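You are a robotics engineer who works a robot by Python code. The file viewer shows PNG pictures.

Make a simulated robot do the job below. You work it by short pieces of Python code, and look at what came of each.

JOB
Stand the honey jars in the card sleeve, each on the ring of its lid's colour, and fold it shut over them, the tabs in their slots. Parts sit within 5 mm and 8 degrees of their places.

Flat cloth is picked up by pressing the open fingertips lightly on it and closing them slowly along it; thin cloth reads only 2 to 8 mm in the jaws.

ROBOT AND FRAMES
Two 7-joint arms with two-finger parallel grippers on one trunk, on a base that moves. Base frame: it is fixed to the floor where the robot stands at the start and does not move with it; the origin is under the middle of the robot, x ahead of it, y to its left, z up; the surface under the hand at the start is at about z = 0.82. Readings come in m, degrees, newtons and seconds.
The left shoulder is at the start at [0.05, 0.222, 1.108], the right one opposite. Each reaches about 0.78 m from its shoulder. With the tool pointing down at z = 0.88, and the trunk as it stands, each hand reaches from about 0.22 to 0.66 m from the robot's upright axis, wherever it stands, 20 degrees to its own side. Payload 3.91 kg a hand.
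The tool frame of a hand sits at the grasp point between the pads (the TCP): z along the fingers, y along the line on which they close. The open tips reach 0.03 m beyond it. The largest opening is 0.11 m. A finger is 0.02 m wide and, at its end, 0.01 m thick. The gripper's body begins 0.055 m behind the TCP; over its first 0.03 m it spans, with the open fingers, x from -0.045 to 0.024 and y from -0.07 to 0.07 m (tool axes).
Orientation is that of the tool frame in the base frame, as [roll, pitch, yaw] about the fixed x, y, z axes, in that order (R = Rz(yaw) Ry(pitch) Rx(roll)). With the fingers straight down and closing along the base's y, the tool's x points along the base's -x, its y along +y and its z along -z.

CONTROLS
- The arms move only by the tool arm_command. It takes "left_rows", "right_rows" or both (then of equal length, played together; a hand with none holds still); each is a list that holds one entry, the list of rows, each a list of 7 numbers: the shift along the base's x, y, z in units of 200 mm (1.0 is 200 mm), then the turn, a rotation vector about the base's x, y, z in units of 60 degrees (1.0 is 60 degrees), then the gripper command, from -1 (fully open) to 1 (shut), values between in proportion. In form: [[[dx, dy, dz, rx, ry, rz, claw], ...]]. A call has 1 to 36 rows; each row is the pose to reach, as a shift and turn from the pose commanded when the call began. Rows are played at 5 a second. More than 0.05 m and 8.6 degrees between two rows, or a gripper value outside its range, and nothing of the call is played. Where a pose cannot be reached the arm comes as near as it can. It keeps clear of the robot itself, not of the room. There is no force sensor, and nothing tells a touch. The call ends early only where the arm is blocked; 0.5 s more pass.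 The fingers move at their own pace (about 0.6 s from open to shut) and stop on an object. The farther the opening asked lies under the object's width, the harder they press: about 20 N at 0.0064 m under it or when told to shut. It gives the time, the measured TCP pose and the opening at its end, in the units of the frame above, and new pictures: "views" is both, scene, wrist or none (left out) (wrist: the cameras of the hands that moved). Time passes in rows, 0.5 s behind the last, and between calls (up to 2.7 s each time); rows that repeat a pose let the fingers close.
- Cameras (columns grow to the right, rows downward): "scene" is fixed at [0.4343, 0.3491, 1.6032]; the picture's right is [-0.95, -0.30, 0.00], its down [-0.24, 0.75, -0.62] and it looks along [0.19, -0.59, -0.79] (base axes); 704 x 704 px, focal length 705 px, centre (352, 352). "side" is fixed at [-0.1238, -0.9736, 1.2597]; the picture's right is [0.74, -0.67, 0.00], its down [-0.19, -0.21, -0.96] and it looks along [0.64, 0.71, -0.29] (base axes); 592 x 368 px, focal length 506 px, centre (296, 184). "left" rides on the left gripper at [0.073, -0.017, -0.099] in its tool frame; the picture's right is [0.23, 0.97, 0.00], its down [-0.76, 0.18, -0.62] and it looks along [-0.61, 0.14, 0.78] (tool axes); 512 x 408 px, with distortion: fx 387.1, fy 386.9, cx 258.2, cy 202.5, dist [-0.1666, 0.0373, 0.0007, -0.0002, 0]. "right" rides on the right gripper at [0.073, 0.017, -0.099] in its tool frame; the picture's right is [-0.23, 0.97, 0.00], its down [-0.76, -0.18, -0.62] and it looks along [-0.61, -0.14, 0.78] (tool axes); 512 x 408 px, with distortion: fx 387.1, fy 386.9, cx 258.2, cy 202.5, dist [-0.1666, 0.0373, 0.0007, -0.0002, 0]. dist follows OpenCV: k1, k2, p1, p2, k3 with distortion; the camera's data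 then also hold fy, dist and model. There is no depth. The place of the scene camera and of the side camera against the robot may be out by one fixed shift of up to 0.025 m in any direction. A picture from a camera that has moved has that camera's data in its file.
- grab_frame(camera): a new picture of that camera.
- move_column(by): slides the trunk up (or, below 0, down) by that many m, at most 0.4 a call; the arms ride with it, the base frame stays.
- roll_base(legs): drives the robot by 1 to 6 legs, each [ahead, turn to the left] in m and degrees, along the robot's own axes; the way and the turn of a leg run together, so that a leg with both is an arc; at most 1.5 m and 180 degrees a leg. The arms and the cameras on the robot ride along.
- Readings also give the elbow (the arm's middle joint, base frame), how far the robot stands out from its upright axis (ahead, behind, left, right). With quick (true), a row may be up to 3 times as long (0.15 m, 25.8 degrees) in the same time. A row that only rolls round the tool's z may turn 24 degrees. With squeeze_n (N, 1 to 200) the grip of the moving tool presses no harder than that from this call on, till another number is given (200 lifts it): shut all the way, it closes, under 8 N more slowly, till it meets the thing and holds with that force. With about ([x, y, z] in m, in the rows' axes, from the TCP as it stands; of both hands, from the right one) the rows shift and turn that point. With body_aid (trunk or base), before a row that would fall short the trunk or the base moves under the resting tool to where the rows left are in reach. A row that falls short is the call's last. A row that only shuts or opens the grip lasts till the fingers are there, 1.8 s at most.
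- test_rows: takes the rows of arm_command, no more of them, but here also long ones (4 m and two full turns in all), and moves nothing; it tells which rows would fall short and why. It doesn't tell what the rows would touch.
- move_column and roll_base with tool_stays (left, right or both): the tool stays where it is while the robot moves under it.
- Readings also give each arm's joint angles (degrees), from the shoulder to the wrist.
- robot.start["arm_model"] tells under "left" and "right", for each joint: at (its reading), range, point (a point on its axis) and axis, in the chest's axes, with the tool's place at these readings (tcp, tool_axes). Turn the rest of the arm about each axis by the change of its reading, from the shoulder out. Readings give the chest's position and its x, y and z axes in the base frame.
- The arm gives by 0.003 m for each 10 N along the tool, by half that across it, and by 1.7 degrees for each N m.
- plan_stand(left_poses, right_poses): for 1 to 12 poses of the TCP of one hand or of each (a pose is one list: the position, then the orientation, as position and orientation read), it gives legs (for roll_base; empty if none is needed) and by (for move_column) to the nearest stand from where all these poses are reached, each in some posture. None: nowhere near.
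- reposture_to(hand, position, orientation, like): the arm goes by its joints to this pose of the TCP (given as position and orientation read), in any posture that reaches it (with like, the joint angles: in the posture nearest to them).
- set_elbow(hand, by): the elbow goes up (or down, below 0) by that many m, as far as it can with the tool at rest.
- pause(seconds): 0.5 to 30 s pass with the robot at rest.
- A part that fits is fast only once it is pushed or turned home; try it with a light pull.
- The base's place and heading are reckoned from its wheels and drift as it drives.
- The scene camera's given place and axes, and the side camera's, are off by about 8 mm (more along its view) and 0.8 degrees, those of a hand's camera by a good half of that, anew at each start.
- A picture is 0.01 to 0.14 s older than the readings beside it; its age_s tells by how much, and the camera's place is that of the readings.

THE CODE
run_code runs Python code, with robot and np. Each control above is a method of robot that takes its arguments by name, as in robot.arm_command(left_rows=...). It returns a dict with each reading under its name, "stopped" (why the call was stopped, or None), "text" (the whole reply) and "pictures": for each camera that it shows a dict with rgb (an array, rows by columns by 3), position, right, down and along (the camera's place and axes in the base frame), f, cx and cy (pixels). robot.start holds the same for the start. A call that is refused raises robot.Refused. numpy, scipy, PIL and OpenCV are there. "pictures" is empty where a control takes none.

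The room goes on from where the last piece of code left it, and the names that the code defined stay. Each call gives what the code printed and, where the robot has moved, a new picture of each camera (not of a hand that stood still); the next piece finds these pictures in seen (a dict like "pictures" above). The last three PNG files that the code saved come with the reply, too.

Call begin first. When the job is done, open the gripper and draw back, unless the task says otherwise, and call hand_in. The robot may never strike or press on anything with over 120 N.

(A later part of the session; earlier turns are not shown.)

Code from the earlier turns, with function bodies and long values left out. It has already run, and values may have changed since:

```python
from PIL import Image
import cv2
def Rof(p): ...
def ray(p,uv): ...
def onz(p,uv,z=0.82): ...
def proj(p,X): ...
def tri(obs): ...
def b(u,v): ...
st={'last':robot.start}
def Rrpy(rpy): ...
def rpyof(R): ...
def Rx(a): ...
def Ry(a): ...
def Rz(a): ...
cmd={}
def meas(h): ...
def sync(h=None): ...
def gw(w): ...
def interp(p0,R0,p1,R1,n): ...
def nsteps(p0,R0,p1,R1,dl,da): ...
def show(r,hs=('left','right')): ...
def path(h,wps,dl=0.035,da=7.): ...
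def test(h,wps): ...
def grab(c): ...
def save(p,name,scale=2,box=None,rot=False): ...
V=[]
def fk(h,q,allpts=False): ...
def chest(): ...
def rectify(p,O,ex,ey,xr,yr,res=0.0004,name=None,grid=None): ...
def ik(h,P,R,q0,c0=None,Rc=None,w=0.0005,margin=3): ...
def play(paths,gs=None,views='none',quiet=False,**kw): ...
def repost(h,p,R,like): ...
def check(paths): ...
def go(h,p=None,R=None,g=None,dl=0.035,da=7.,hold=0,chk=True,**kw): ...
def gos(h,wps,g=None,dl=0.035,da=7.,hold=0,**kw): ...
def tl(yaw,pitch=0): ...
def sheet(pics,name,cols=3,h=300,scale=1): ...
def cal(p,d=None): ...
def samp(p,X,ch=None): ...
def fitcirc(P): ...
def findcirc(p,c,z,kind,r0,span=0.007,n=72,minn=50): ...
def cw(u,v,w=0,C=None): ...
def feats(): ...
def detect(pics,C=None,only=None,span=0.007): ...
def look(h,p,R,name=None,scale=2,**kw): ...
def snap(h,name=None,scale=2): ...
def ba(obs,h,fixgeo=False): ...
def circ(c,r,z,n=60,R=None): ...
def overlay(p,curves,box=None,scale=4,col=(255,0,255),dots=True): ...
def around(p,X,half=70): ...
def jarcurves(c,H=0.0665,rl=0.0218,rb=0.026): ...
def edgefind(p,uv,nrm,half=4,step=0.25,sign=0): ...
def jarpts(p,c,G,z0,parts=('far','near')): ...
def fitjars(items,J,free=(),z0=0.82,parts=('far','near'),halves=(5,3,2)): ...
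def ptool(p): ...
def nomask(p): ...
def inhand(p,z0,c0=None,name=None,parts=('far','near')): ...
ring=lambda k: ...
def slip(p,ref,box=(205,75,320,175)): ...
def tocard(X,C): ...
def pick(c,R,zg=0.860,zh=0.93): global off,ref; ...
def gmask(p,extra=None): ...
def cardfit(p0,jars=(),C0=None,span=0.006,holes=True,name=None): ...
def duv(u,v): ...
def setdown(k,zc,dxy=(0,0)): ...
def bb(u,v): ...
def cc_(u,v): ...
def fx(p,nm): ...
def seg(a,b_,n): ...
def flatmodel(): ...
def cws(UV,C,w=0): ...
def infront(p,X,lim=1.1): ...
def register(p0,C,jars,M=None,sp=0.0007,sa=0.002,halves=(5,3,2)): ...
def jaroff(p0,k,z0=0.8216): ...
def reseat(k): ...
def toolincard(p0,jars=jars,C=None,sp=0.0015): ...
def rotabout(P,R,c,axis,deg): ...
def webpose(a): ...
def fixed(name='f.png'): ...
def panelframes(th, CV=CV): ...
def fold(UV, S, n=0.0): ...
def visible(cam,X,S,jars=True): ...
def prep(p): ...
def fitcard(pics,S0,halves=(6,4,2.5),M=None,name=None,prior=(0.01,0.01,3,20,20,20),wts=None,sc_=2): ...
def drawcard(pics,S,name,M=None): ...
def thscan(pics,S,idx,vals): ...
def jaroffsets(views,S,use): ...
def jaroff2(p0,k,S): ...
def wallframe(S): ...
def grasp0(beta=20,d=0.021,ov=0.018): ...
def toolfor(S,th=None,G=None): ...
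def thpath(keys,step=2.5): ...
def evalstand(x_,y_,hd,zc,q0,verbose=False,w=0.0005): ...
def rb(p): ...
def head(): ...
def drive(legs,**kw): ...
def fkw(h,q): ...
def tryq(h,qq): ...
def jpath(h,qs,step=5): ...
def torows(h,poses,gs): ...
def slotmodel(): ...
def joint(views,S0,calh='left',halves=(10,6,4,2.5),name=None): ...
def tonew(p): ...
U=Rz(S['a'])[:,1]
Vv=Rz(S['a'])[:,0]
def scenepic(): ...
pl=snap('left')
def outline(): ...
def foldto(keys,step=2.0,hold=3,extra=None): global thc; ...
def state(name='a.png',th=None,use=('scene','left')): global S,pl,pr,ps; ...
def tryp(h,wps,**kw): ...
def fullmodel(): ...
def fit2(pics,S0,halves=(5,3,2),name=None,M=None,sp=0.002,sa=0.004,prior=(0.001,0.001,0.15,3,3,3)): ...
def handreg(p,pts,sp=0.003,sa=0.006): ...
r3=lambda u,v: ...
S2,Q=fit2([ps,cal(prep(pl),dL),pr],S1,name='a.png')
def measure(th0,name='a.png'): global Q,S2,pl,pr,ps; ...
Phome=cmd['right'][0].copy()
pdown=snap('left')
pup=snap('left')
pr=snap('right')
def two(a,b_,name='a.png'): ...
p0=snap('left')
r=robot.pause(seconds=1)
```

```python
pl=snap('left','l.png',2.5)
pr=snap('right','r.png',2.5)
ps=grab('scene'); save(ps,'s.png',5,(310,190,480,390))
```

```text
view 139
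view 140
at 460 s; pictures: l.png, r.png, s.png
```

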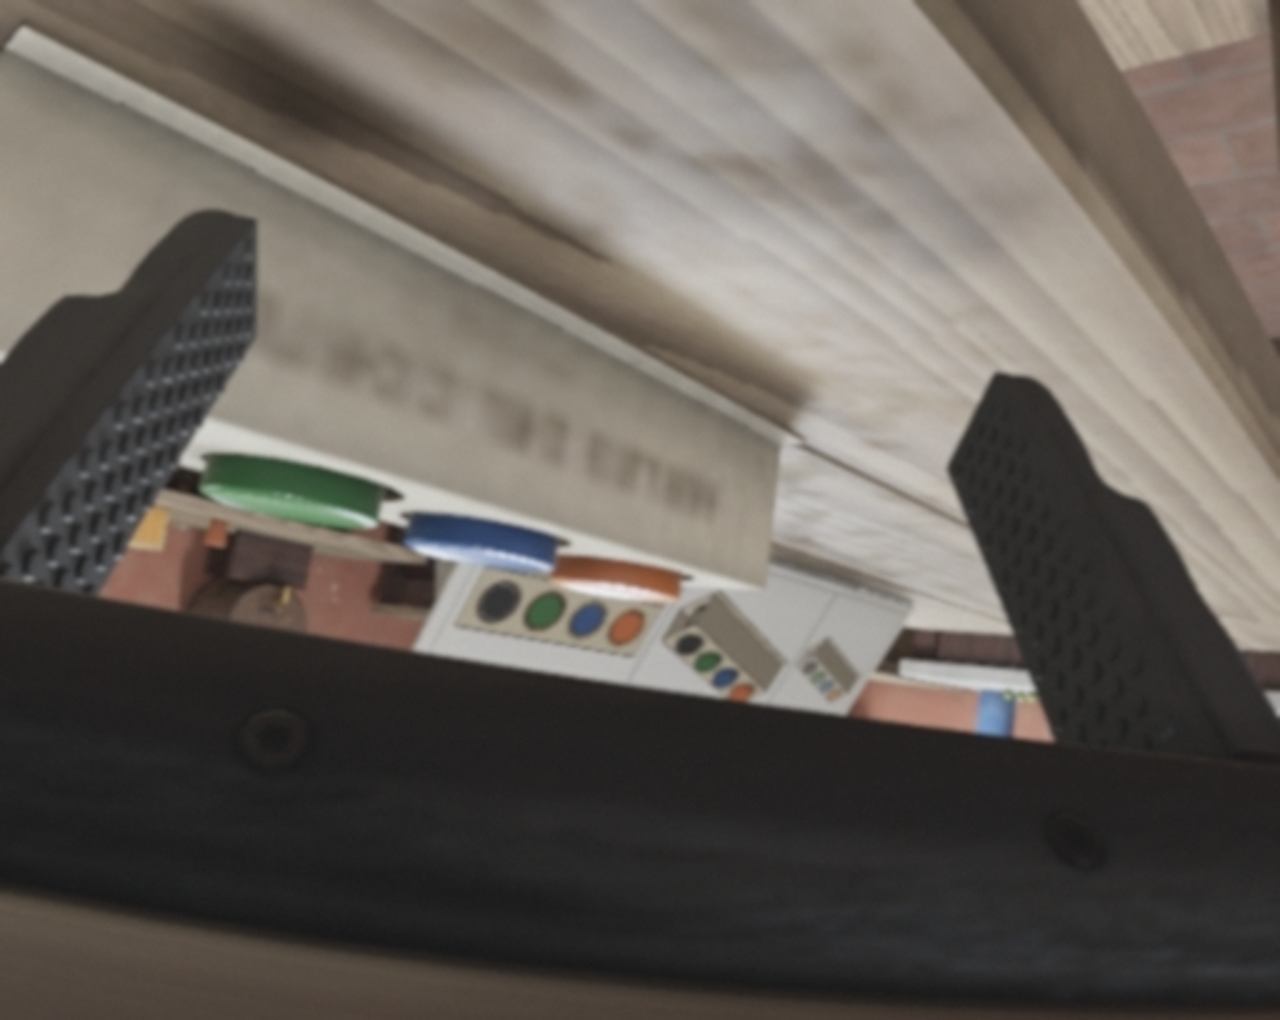

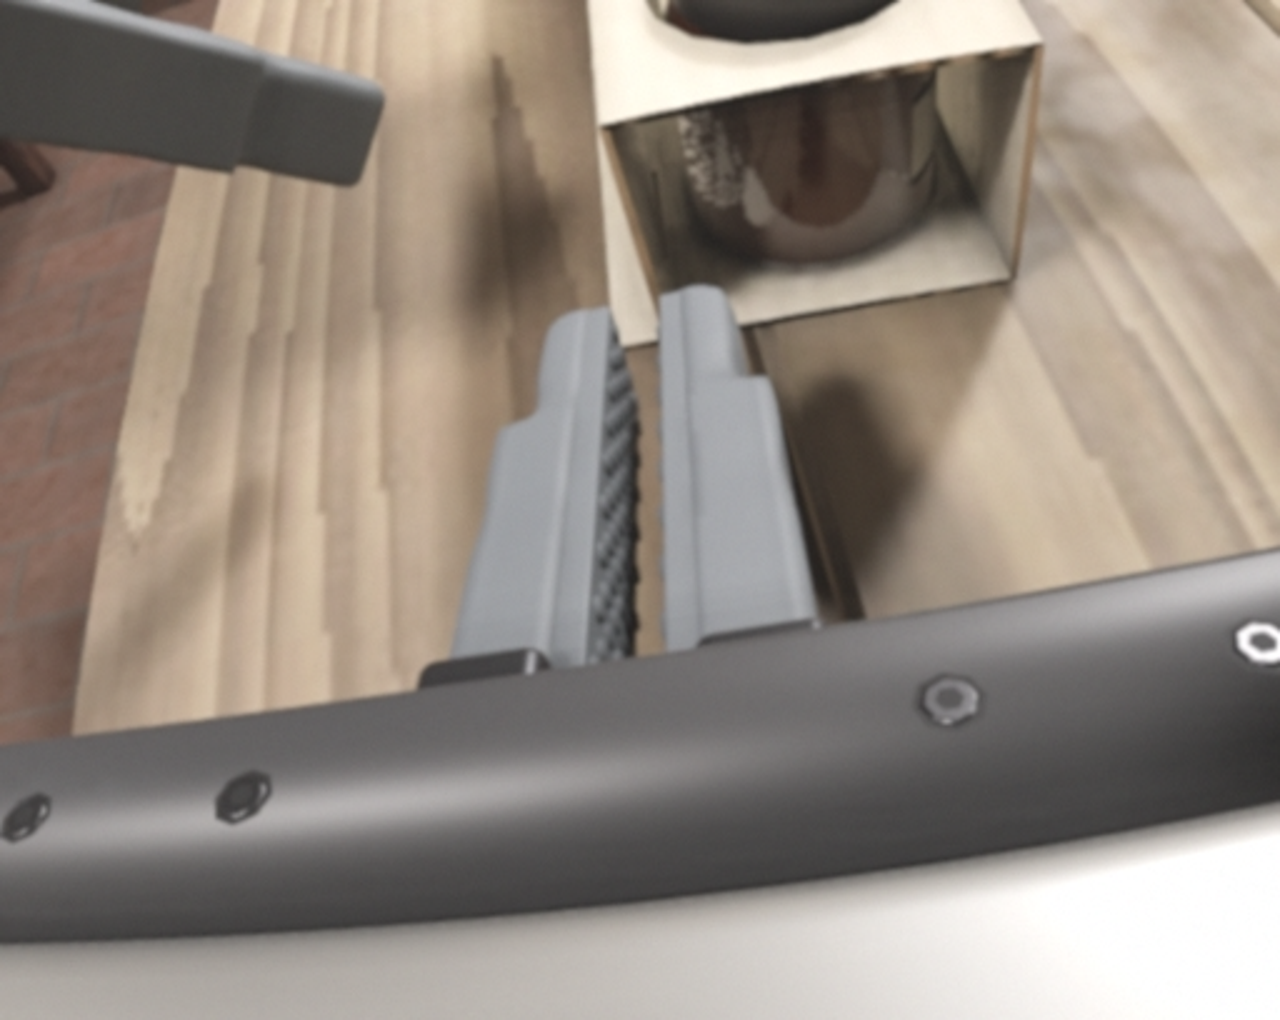

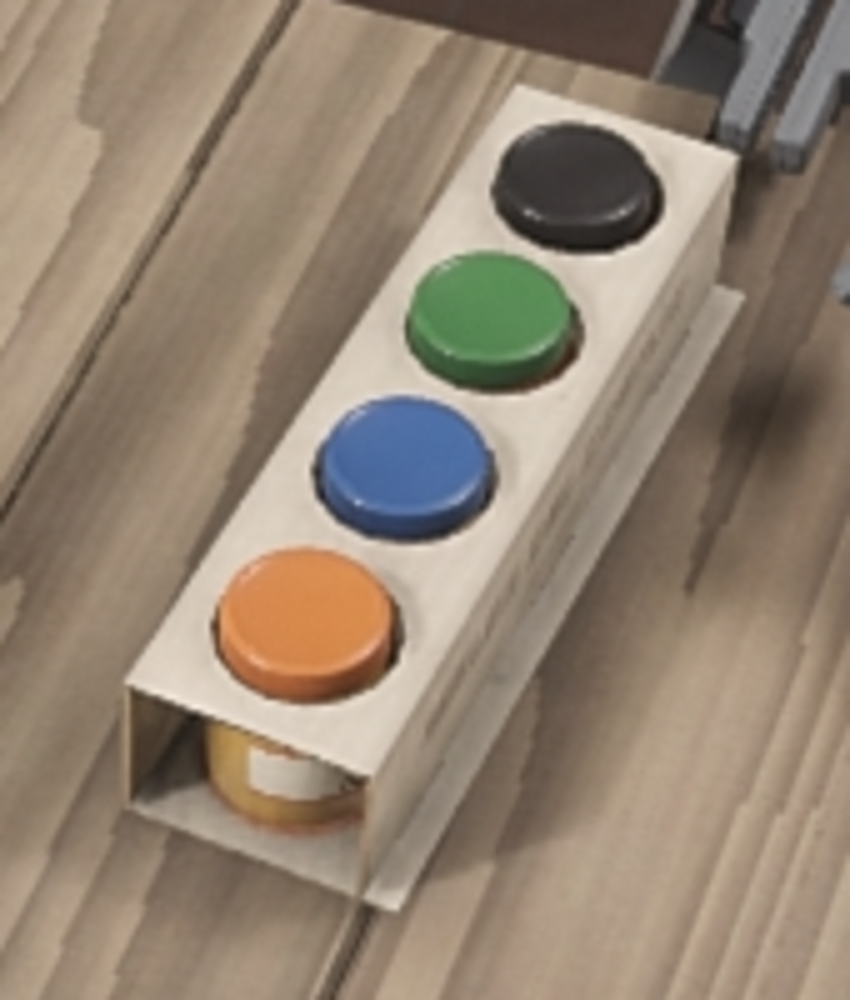

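```python
p,R=cmd['right']
ok=tryp('right',[(p-0.035*U+[0,0,0.01],R)],hold=2)
print(ok,st['last']['right_position'],st['last']['right_joint angles'],st['last']['stopped'])
pr=snap('right','r.png',2.5)
```

```text
right [0.5053, -0.5121, 0.8705] [176.2, -69.9, 85.6] w 0.0062 q [80.3, -3.7, -122.1, 111.0, 3.3, -96.2, -62.1] err [-0.3878 -1.2055 -3.82  ]
True [0.5053, -0.5121, 0.8705] [80.3, -3.7, -122.1, 111.0, 3.3, -96.2, -62.1] None
view 141
at 462 s; pictures: scene, right, side, r.png
```

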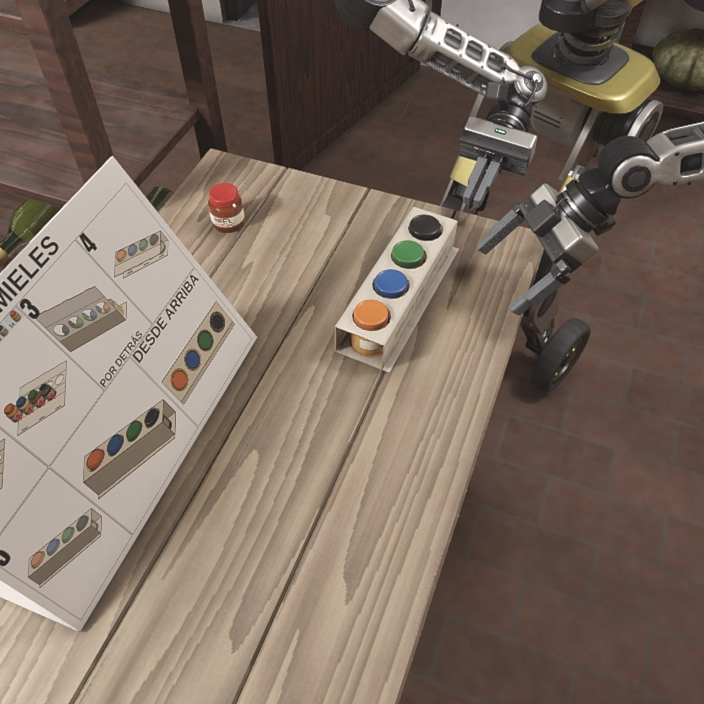

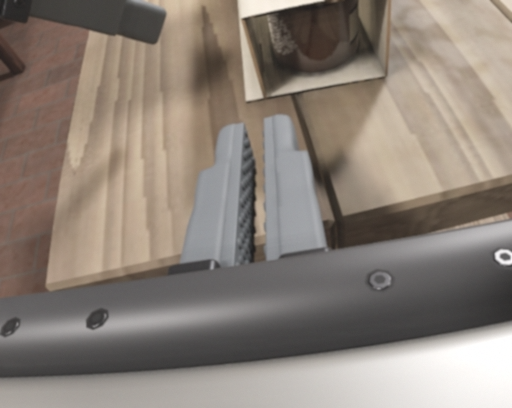

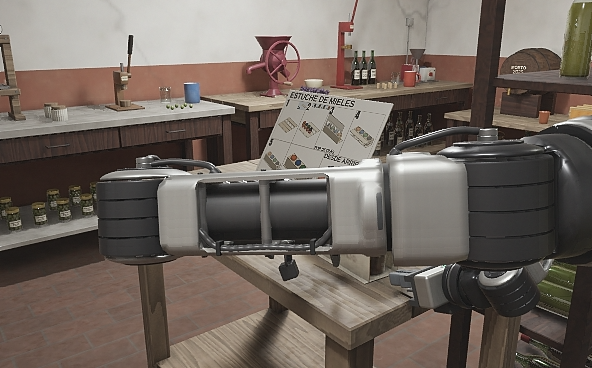

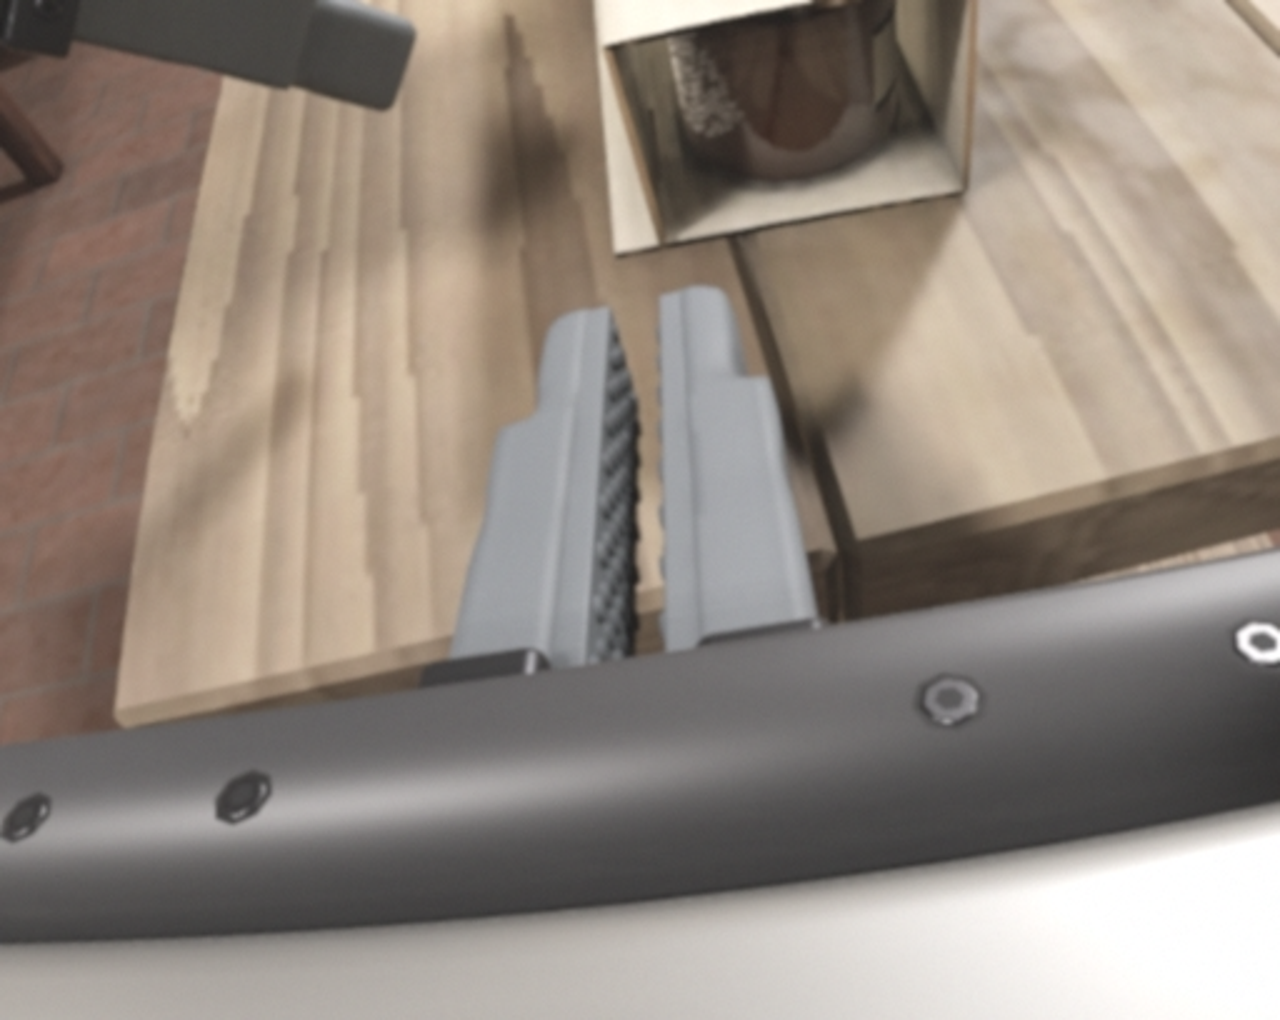

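```python
save(pr,'a.png',9,(225,0,345,115))
p,R=cmd['right']
from scipy.spatial.transform import Rotation as Rot
R2=Rot.from_rotvec(-np.radians(15)*Vv).as_matrix()@R
print(R2[:,2])
ok=tryp('right',[(p+[0,0,0.08],R2)],hold=2)
print(ok,st['last']['right_position'],st['last']['right_joint angles'],st['last']['stopped'])
pr=snap('right','r.png',2.5)
```

```text
[ 0.1232  0.8096 -0.5738]
right [0.5062, -0.5138, 0.9496] [177.5, -55.0, 84.5] w 0.0062 q [89.7, 2.2, -102.9, 118.6, 30.1, -93.1, -75.8] err [ 0.5122 -2.9055 -4.72  ]
True [0.5062, -0.5138, 0.9496] [89.7, 2.2, -102.9, 118.6, 30.1, -93.1, -75.8] None
view 142
at 463 s; pictures: scene, right, side, a.png, r.png
```

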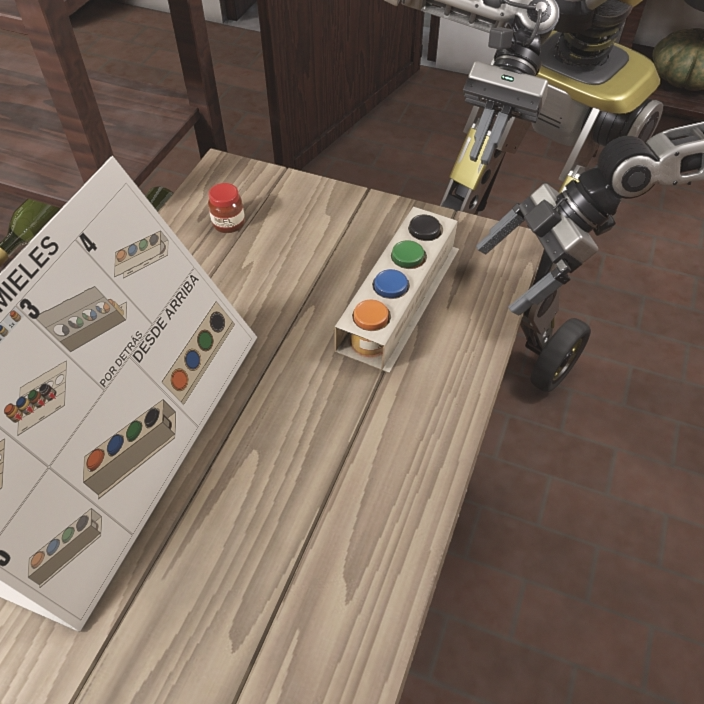

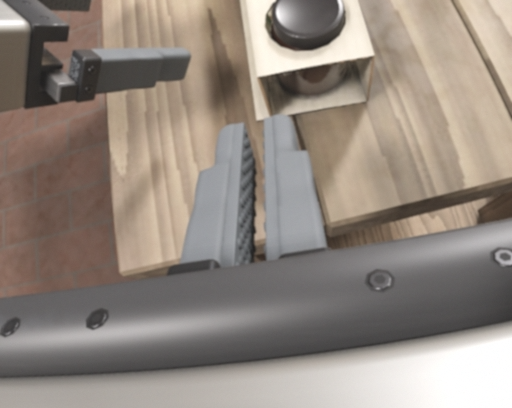

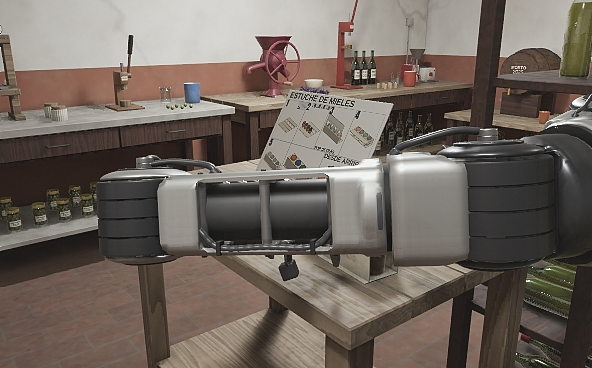

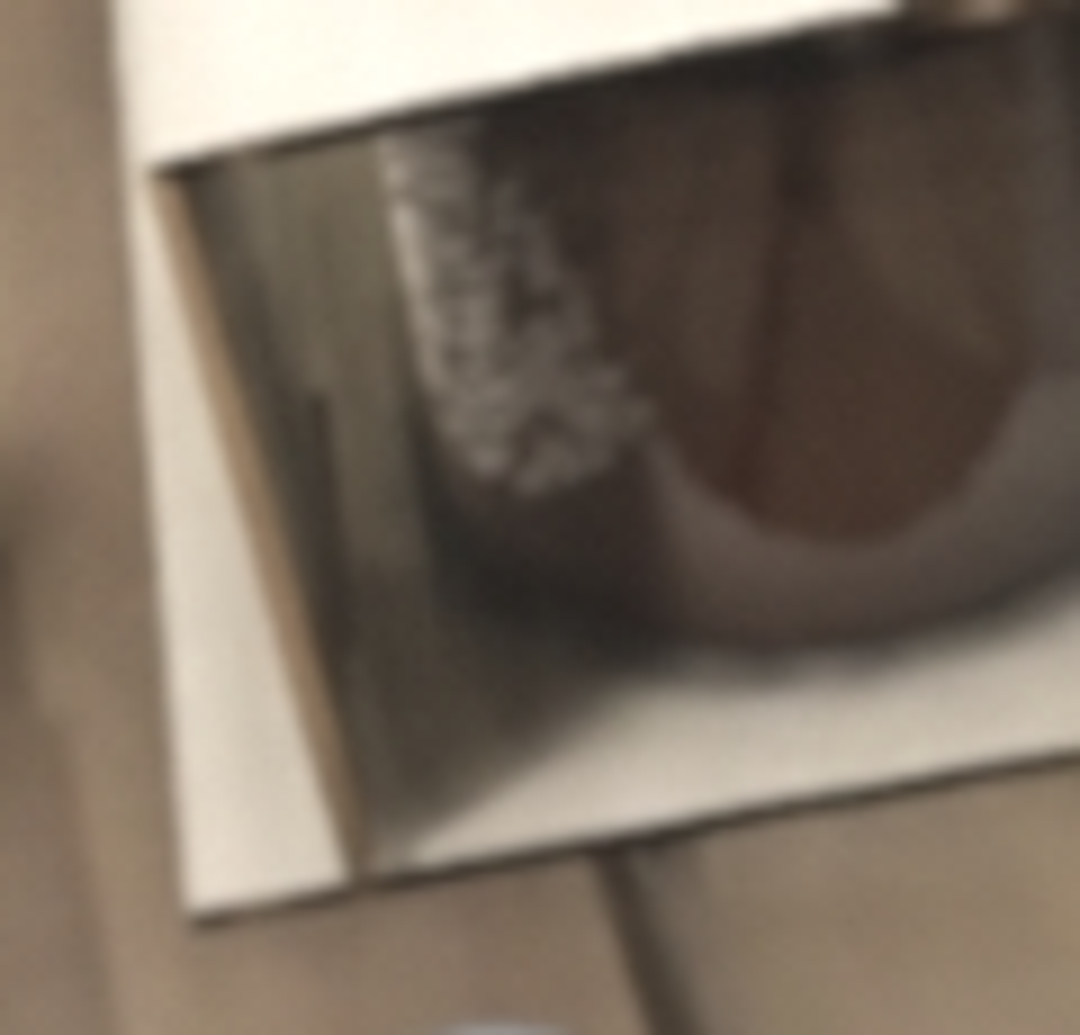

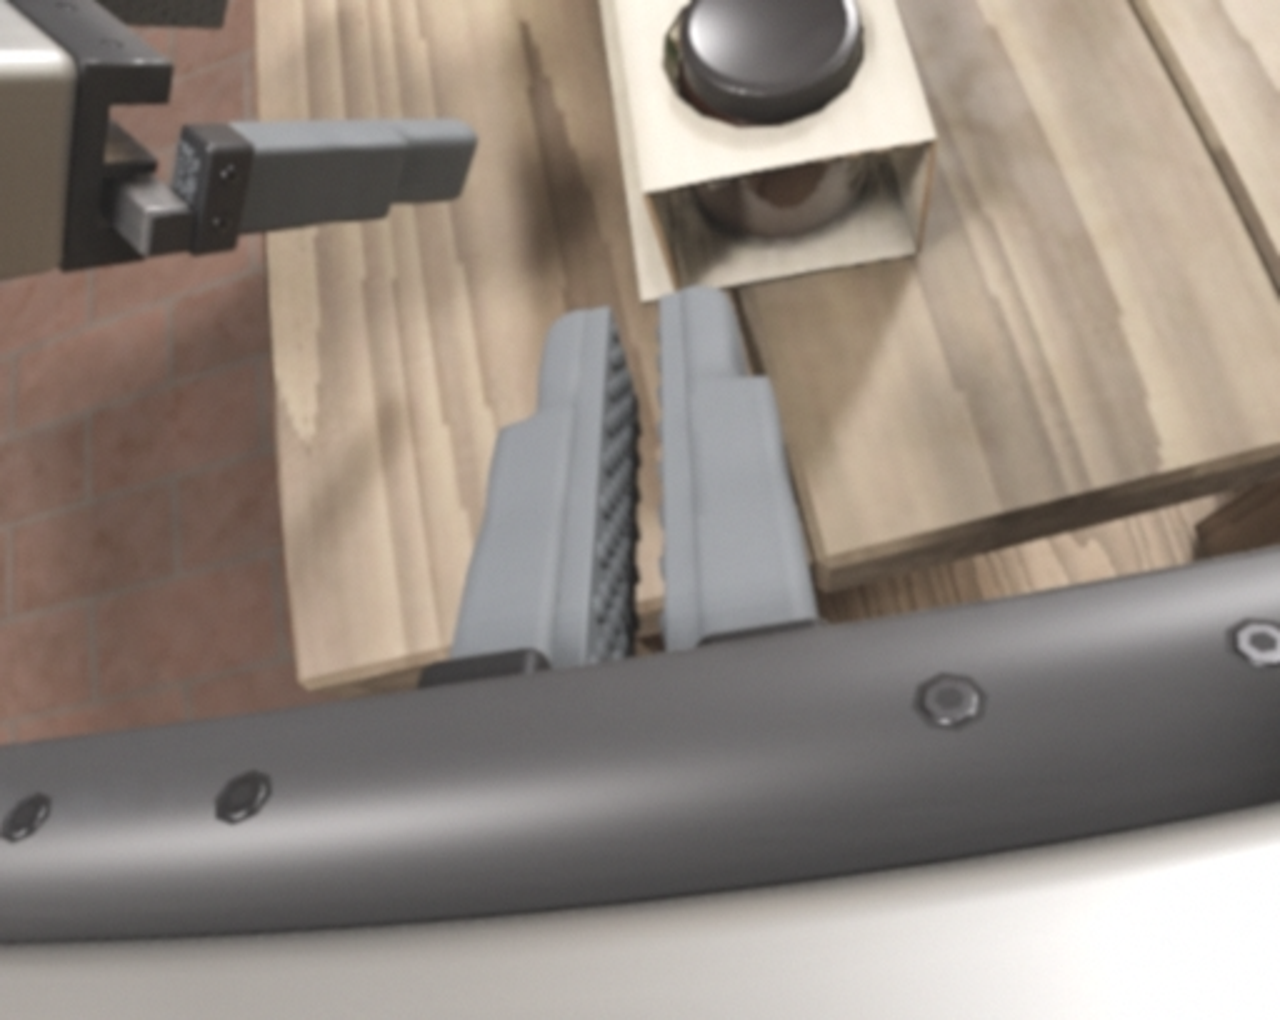

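```python
ok=tryp('left',[(np.array([0.41,-0.345,0.95]),tl(40,-32))],hold=3)
print(ok,st['last']['left_joint angles'],st['last']['stopped'])
pl=snap('left'); save(pl,'l.png',2.5,rot=True)
```

```text
left [0.4093, -0.3461, 0.9496] [179.7, 31.9, -139.8] w 0.1101 q [88.7, 64.1, -90.7, 110.3, -103.6, 58.8, -156.2] err [-0.7 -1.1 -0.4]
True [88.7, 64.1, -90.7, 110.3, -103.6, 58.8, -156.2] None
view 143
at 464 s; pictures: scene, left, side, l.png
```

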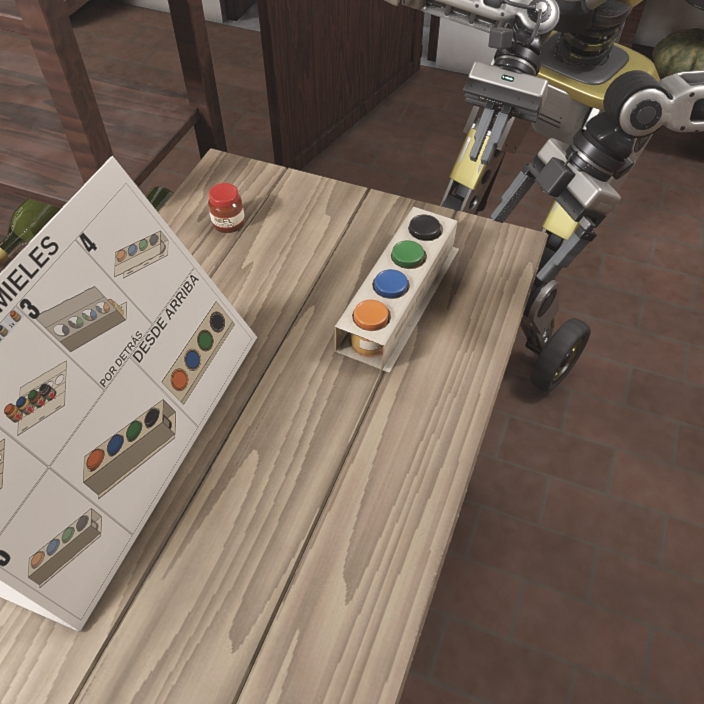

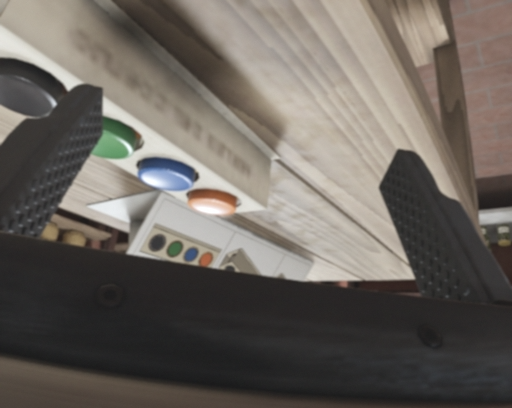

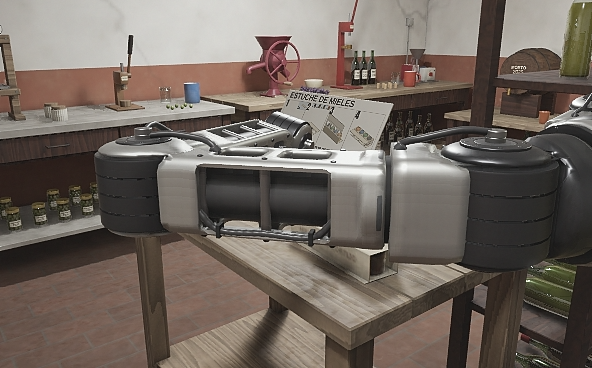

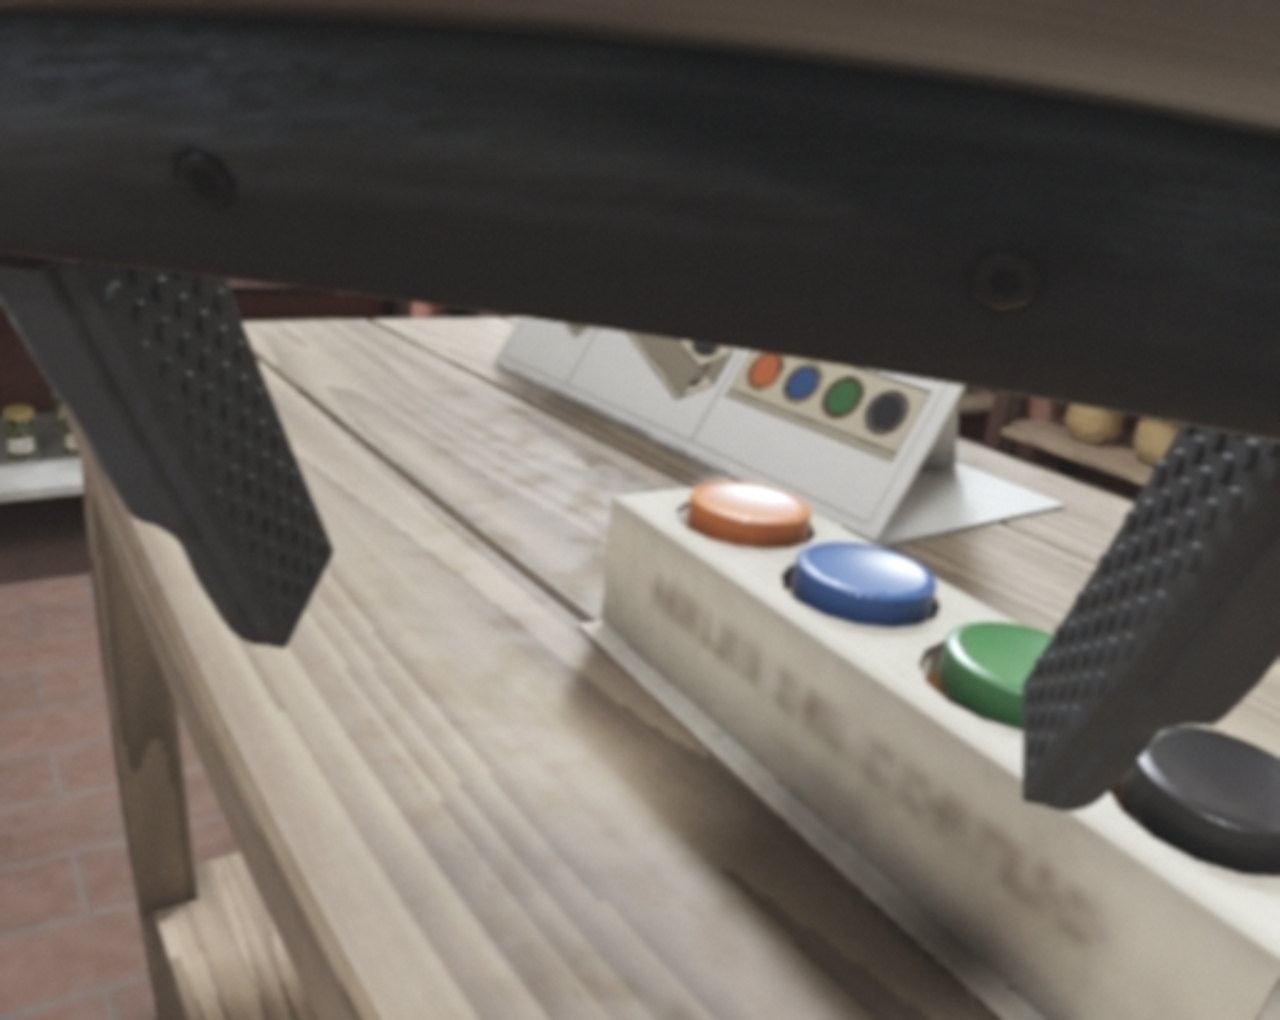

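```python
ok=tryp('left',[(np.array([0.41,-0.345,0.98]),tl(42,-15)),(np.array([0.34,-0.42,1.03]),tl(50,-10))],hold=2)
print(ok,st['last']['left_joint angles'],st['last']['stopped'])
p,R=cmd['right']
ok=tryp('right',[(p+0.06*Vv+[0,0,0.04],R)],hold=1)
go('right',cmd['right'][0],cmd['right'][1],g=-1,hold=4)
s0=grab('scene')
r=robot.pause(seconds=30)
s1=grab('scene')
box=(310,190,480,390)
im=np.hstack([np.array(Image.fromarray(s['rgb']).crop(box).resize((510,600),Image.BICUBIC)) for s in (ps,s0,s1)])
Image.fromarray(im).save('cmp.png')
def g(s): return cv2.GaussianBlur(cv2.cvtColor(s['rgb'],cv2.COLOR_RGB2GRAY).astype(np.float32),(0,0),0.8)
for nm,(x0,y0,x1,y1) in dict(top=(345,225,440,330),orange_end=(328,310,400,378)).items():
    for s in (s0,s1):
        W=np.eye(2,3,dtype=np.float32)
        _,W=cv2.findTransformECC(g(ps)[y0:y1,x0:x1],g(s)[y0:y1,x0:x1],W,cv2.MOTION_TRANSLATION)
        print(nm,W[:,2])
print(r['text'])
```

```text
left [0.3387, -0.4218, 1.0286] [179.9, 10.1, -129.9] w 0.1101 q [104.3, 67.7, -87.7, 116.5, -83.7, 92.9, -146.8] err [-1.3 -1.8 -1.4]
True [104.3, 67.7, -87.7, 116.5, -83.7, 92.9, -146.8] None
right [0.5644, -0.5215, 0.9911] [177.7, -55.2, 84.3] w 0.0062 q [95.1, 15.1, -98.7, 127.4, 35.0, -90.6, -80.5] err [-0.6886 -2.147  -3.22  ]
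right [0.5641, -0.5215, 0.9909] [177.7, -55.1, 84.1] w 0.11 q [95.0, 15.0, -98.6, 127.4, 35.0, -90.8, -80.3] err [-0.9886 -2.147  -3.42  ]
top [-0.1308 -0.0315]
top [-0.1318 -0.0347]
orange_end [ 0.0012 -0.0009]
orange_end [0.0095 0.0004]
t: 498.8
left_position: [0.3383, -0.4215, 1.0283]
left_orientation: [179.9, 10.1, -129.9]
left_gripper_width: 0.1101
left_joint angles: [104.2, 67.7, -87.8, 116.3, -83.7, 92.9, -147.0]
left_elbow: [0.0536, -0.5459, 1.155]
right_position: [0.5641, -0.5215, 0.9909]
right_orientation: [177.7, -55.1, 84.1]
right_gripper_width: 0.11
right_joint angles: [95.0, 15.0, -98.6, 127.4, 35.0, -90.8, -80.3]
right_elbow: [0.8244, -0.7036, 1.1462]
trunk travel left (down, up): [-0.364, 0.119]
robot x, y, heading: [0.4278, -0.9031, 66.1]
stands out: [0.45, 0.293, 0.553, 0.343]
chest position: [0.43, -0.904, 1.1222]
chest axes: [[0.4028, 0.9153, 0.0], [-0.9153, 0.4028, 0.0], [0.0, 0.0, 1.0]]
at 499 s; pictures: scene, right, left, side, cmp.png
```

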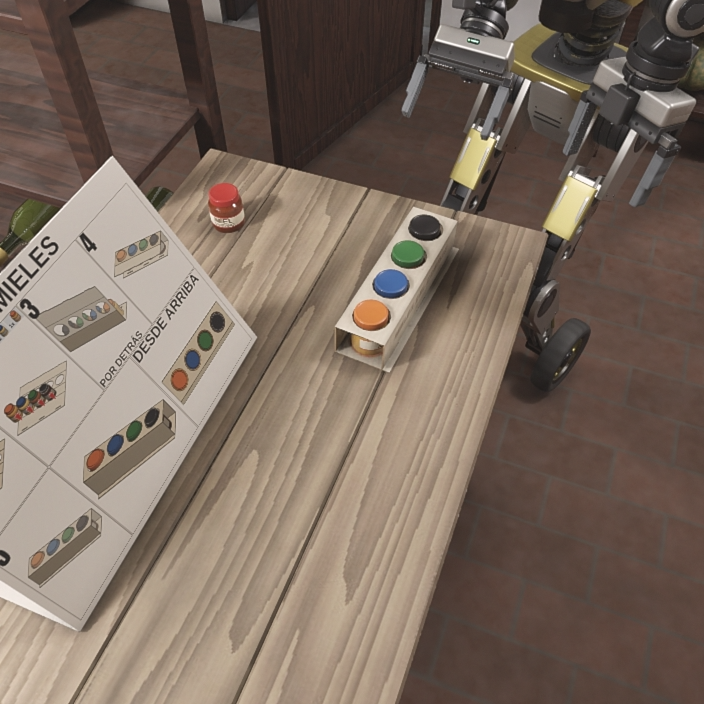

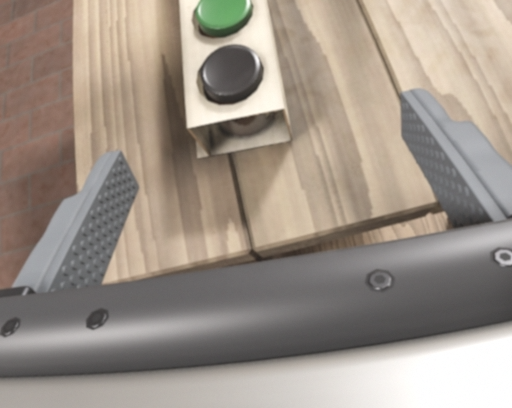

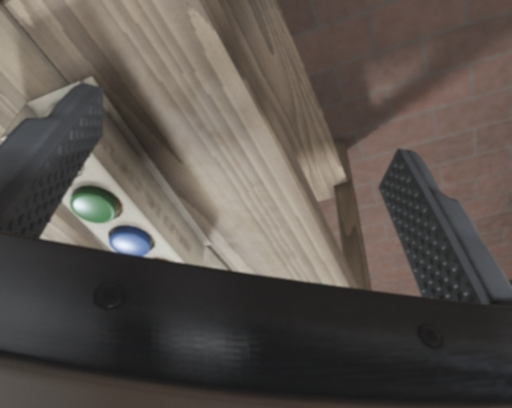

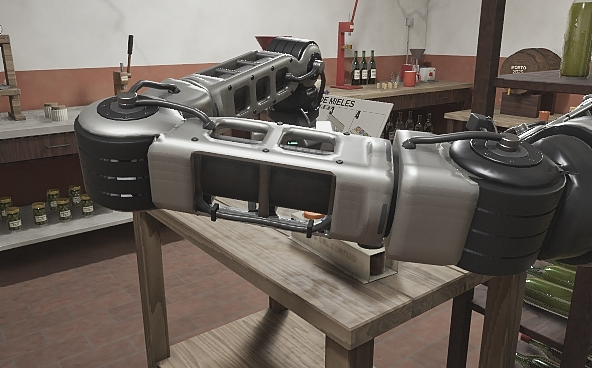

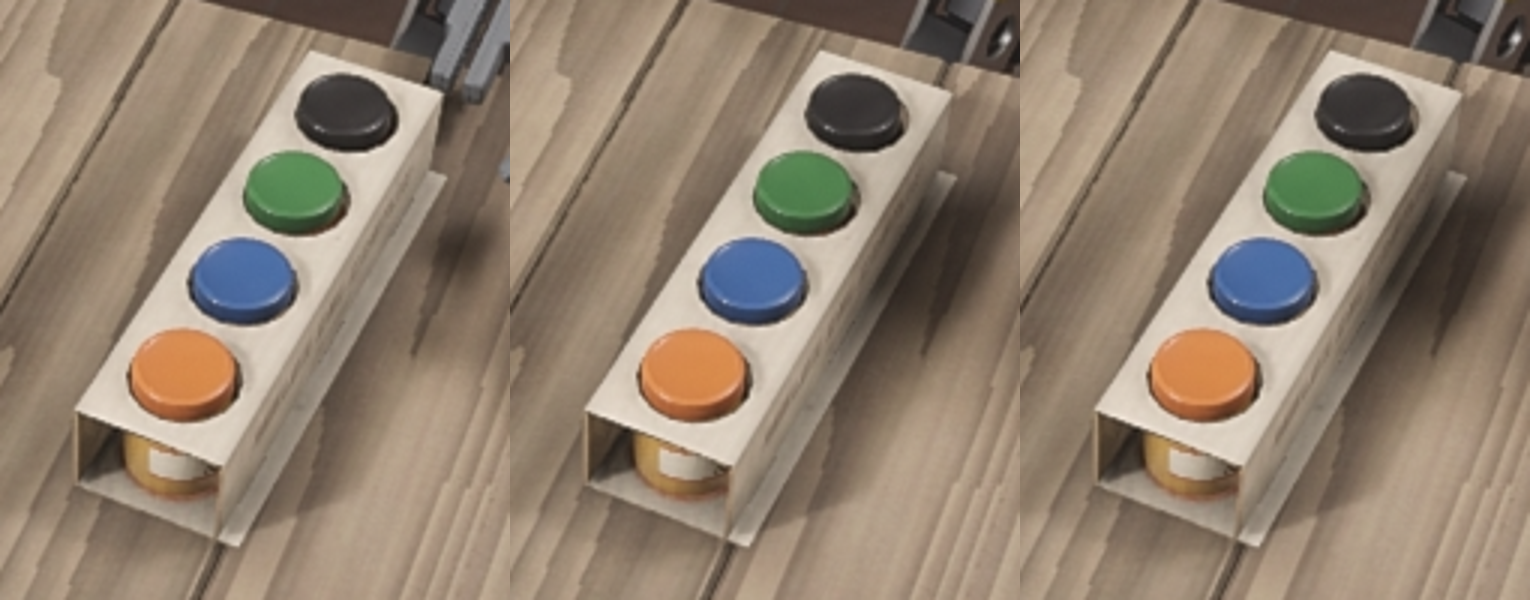

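```python
s=robot.start['pictures']
print(s.keys())
save(s['scene'],'a.png',3.2,(0,140,290,640))
# find earlier hand views that show the board best
print([(i,v.get('hand'),np.round(v['position'],2).tolist(),np.round(v['along'],2).tolist()) for i,v in enumerate(V[:25])])
save(s['side'],'b.png',7,(250,80,410,200))
```

```text
dict_keys(['scene', 'right', 'left', 'side'])
[(0, 'right', [0.49, -0.28, 1.13], [0.54, -0.14, -0.83]), (1, 'right', [0.49, -0.28, 1.12], [0.55, -0.14, -0.82]), (2, 'left', [0.24, 0.18, 1.07], [0.04, 0.14, -0.99]), (3, 'right', [0.46, -0.28, 1.1], [0.58, -0.23, -0.78]), (4, 'right', [0.49, -0.28, 1.04], [0.51, -0.22, -0.83]), (5, 'right', [0.57, -0.32, 1.1], [0.4, -0.2, -0.89]), (6, 'right', [0.54, -0.24, 1.09], [0.24, -0.5, -0.83]), (7, 'right', [0.65, -0.22, 1.08], [-0.24, -0.57, -0.78]), (8, 'right', [0.6, -0.2, 1.03], [-0.24, -0.58, -0.78]), (9, 'right', [0.72, -0.29, 1.07], [-0.5, -0.24, -0.83]), (10, 'right', [0.6, -0.29, 1.05], [-0.18, -0.24, -0.95]), (11, 'right', [0.6, -0.12, 1.0], [-0.27, -0.8, -0.53]), (12, 'right', [0.57, -0.24, 1.04], [0.22, -0.46, -0.86]), (13, 'right', [0.41, -0.28, 1.0], [0.76, -0.26, -0.6]), (14, 'right', [0.54, -0.29, 1.05], [0.24, -0.18, -0.95]), (15, 'right', [0.4, -0.06, 1.06], [0.61, -0.14, -0.78]), (16, 'right', [0.51, 0.03, 1.06], [-0.14, -0.61, -0.78]), (17, 'right', [0.53, 0.04, 1.06], [0.61, -0.14, -0.78]), (18, 'right', [0.56, -0.13, 1.06], [0.61, -0.14, -0.78]), (19, 'right', [0.66, -0.05, 1.06], [0.07, -0.62, -0.78]), (20, 'right', [0.51, 0.01, 0.97], [-0.23, -0.58, -0.78]), (21, 'right', [0.51, 0.01, 0.97], [-0.23, -0.58, -0.78]), (22, 'right', [0.58, -0.33, 0.98], [-0.23, -0.58, -0.78]), (23, 'right', [0.51, 0.02, 1.04], [-0.23, -0.58, -0.78]), (24, 'right', [0.51, 0.01, 0.96], [-0.23, -0.58, -0.78])]
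at 499 s; pictures: a.png, b.png
```

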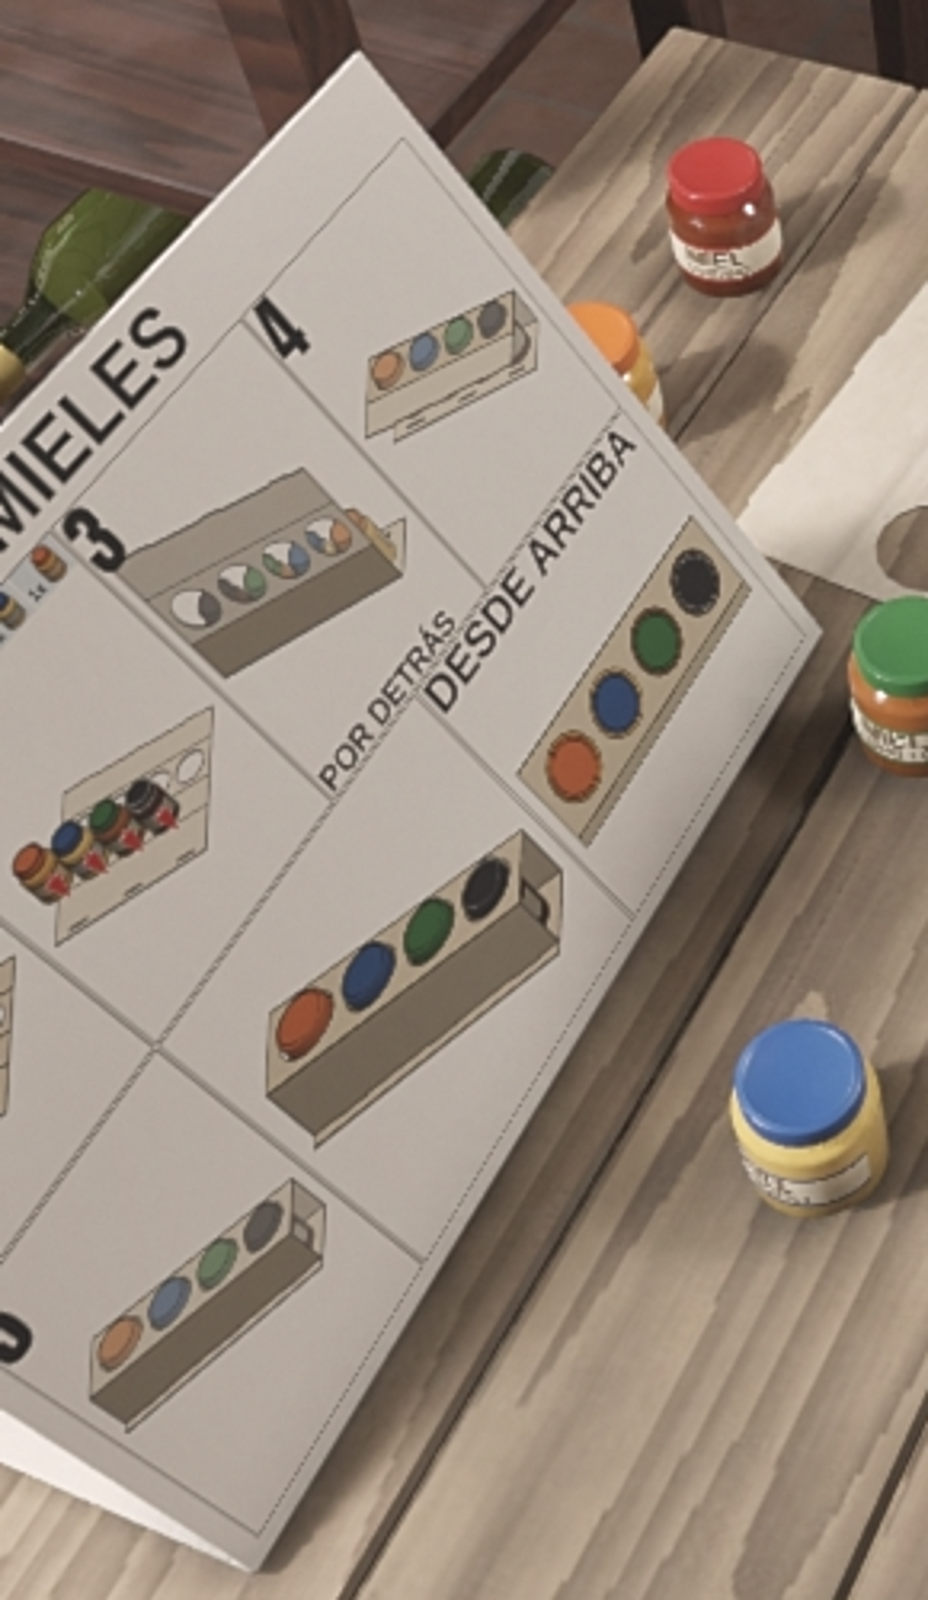

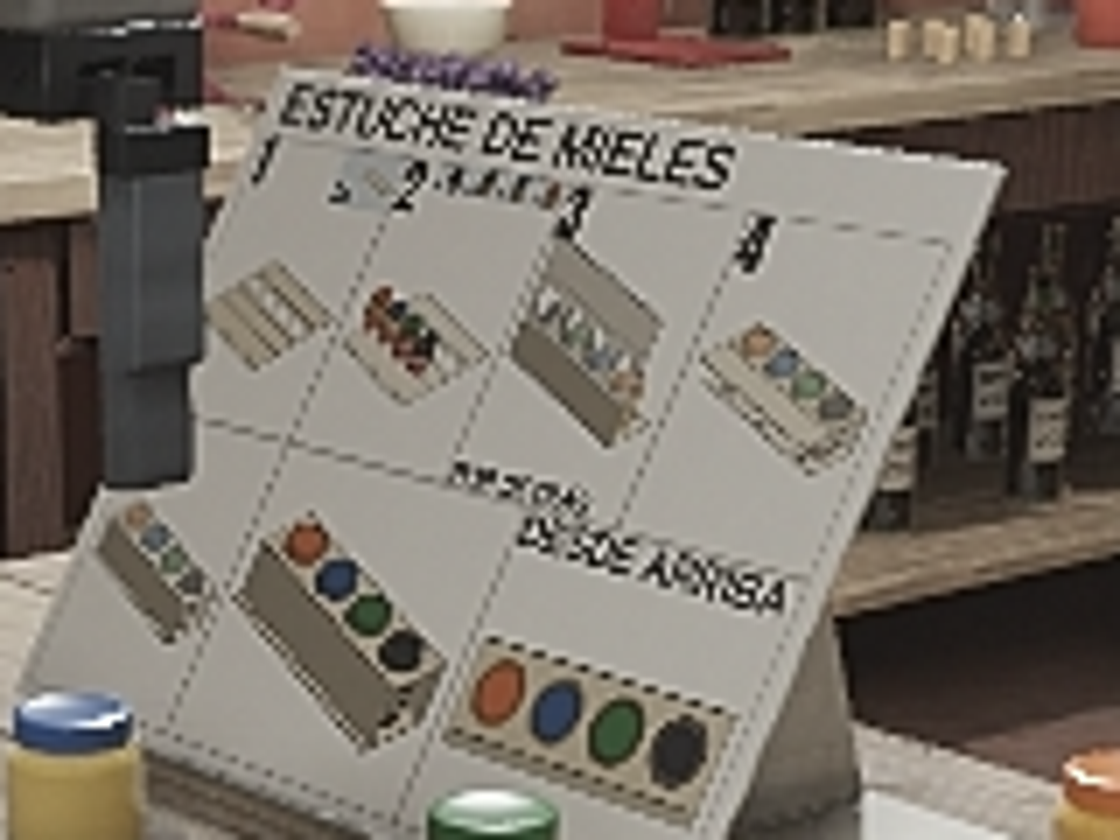

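Request:
hand_in()

```text
Handed in.
```

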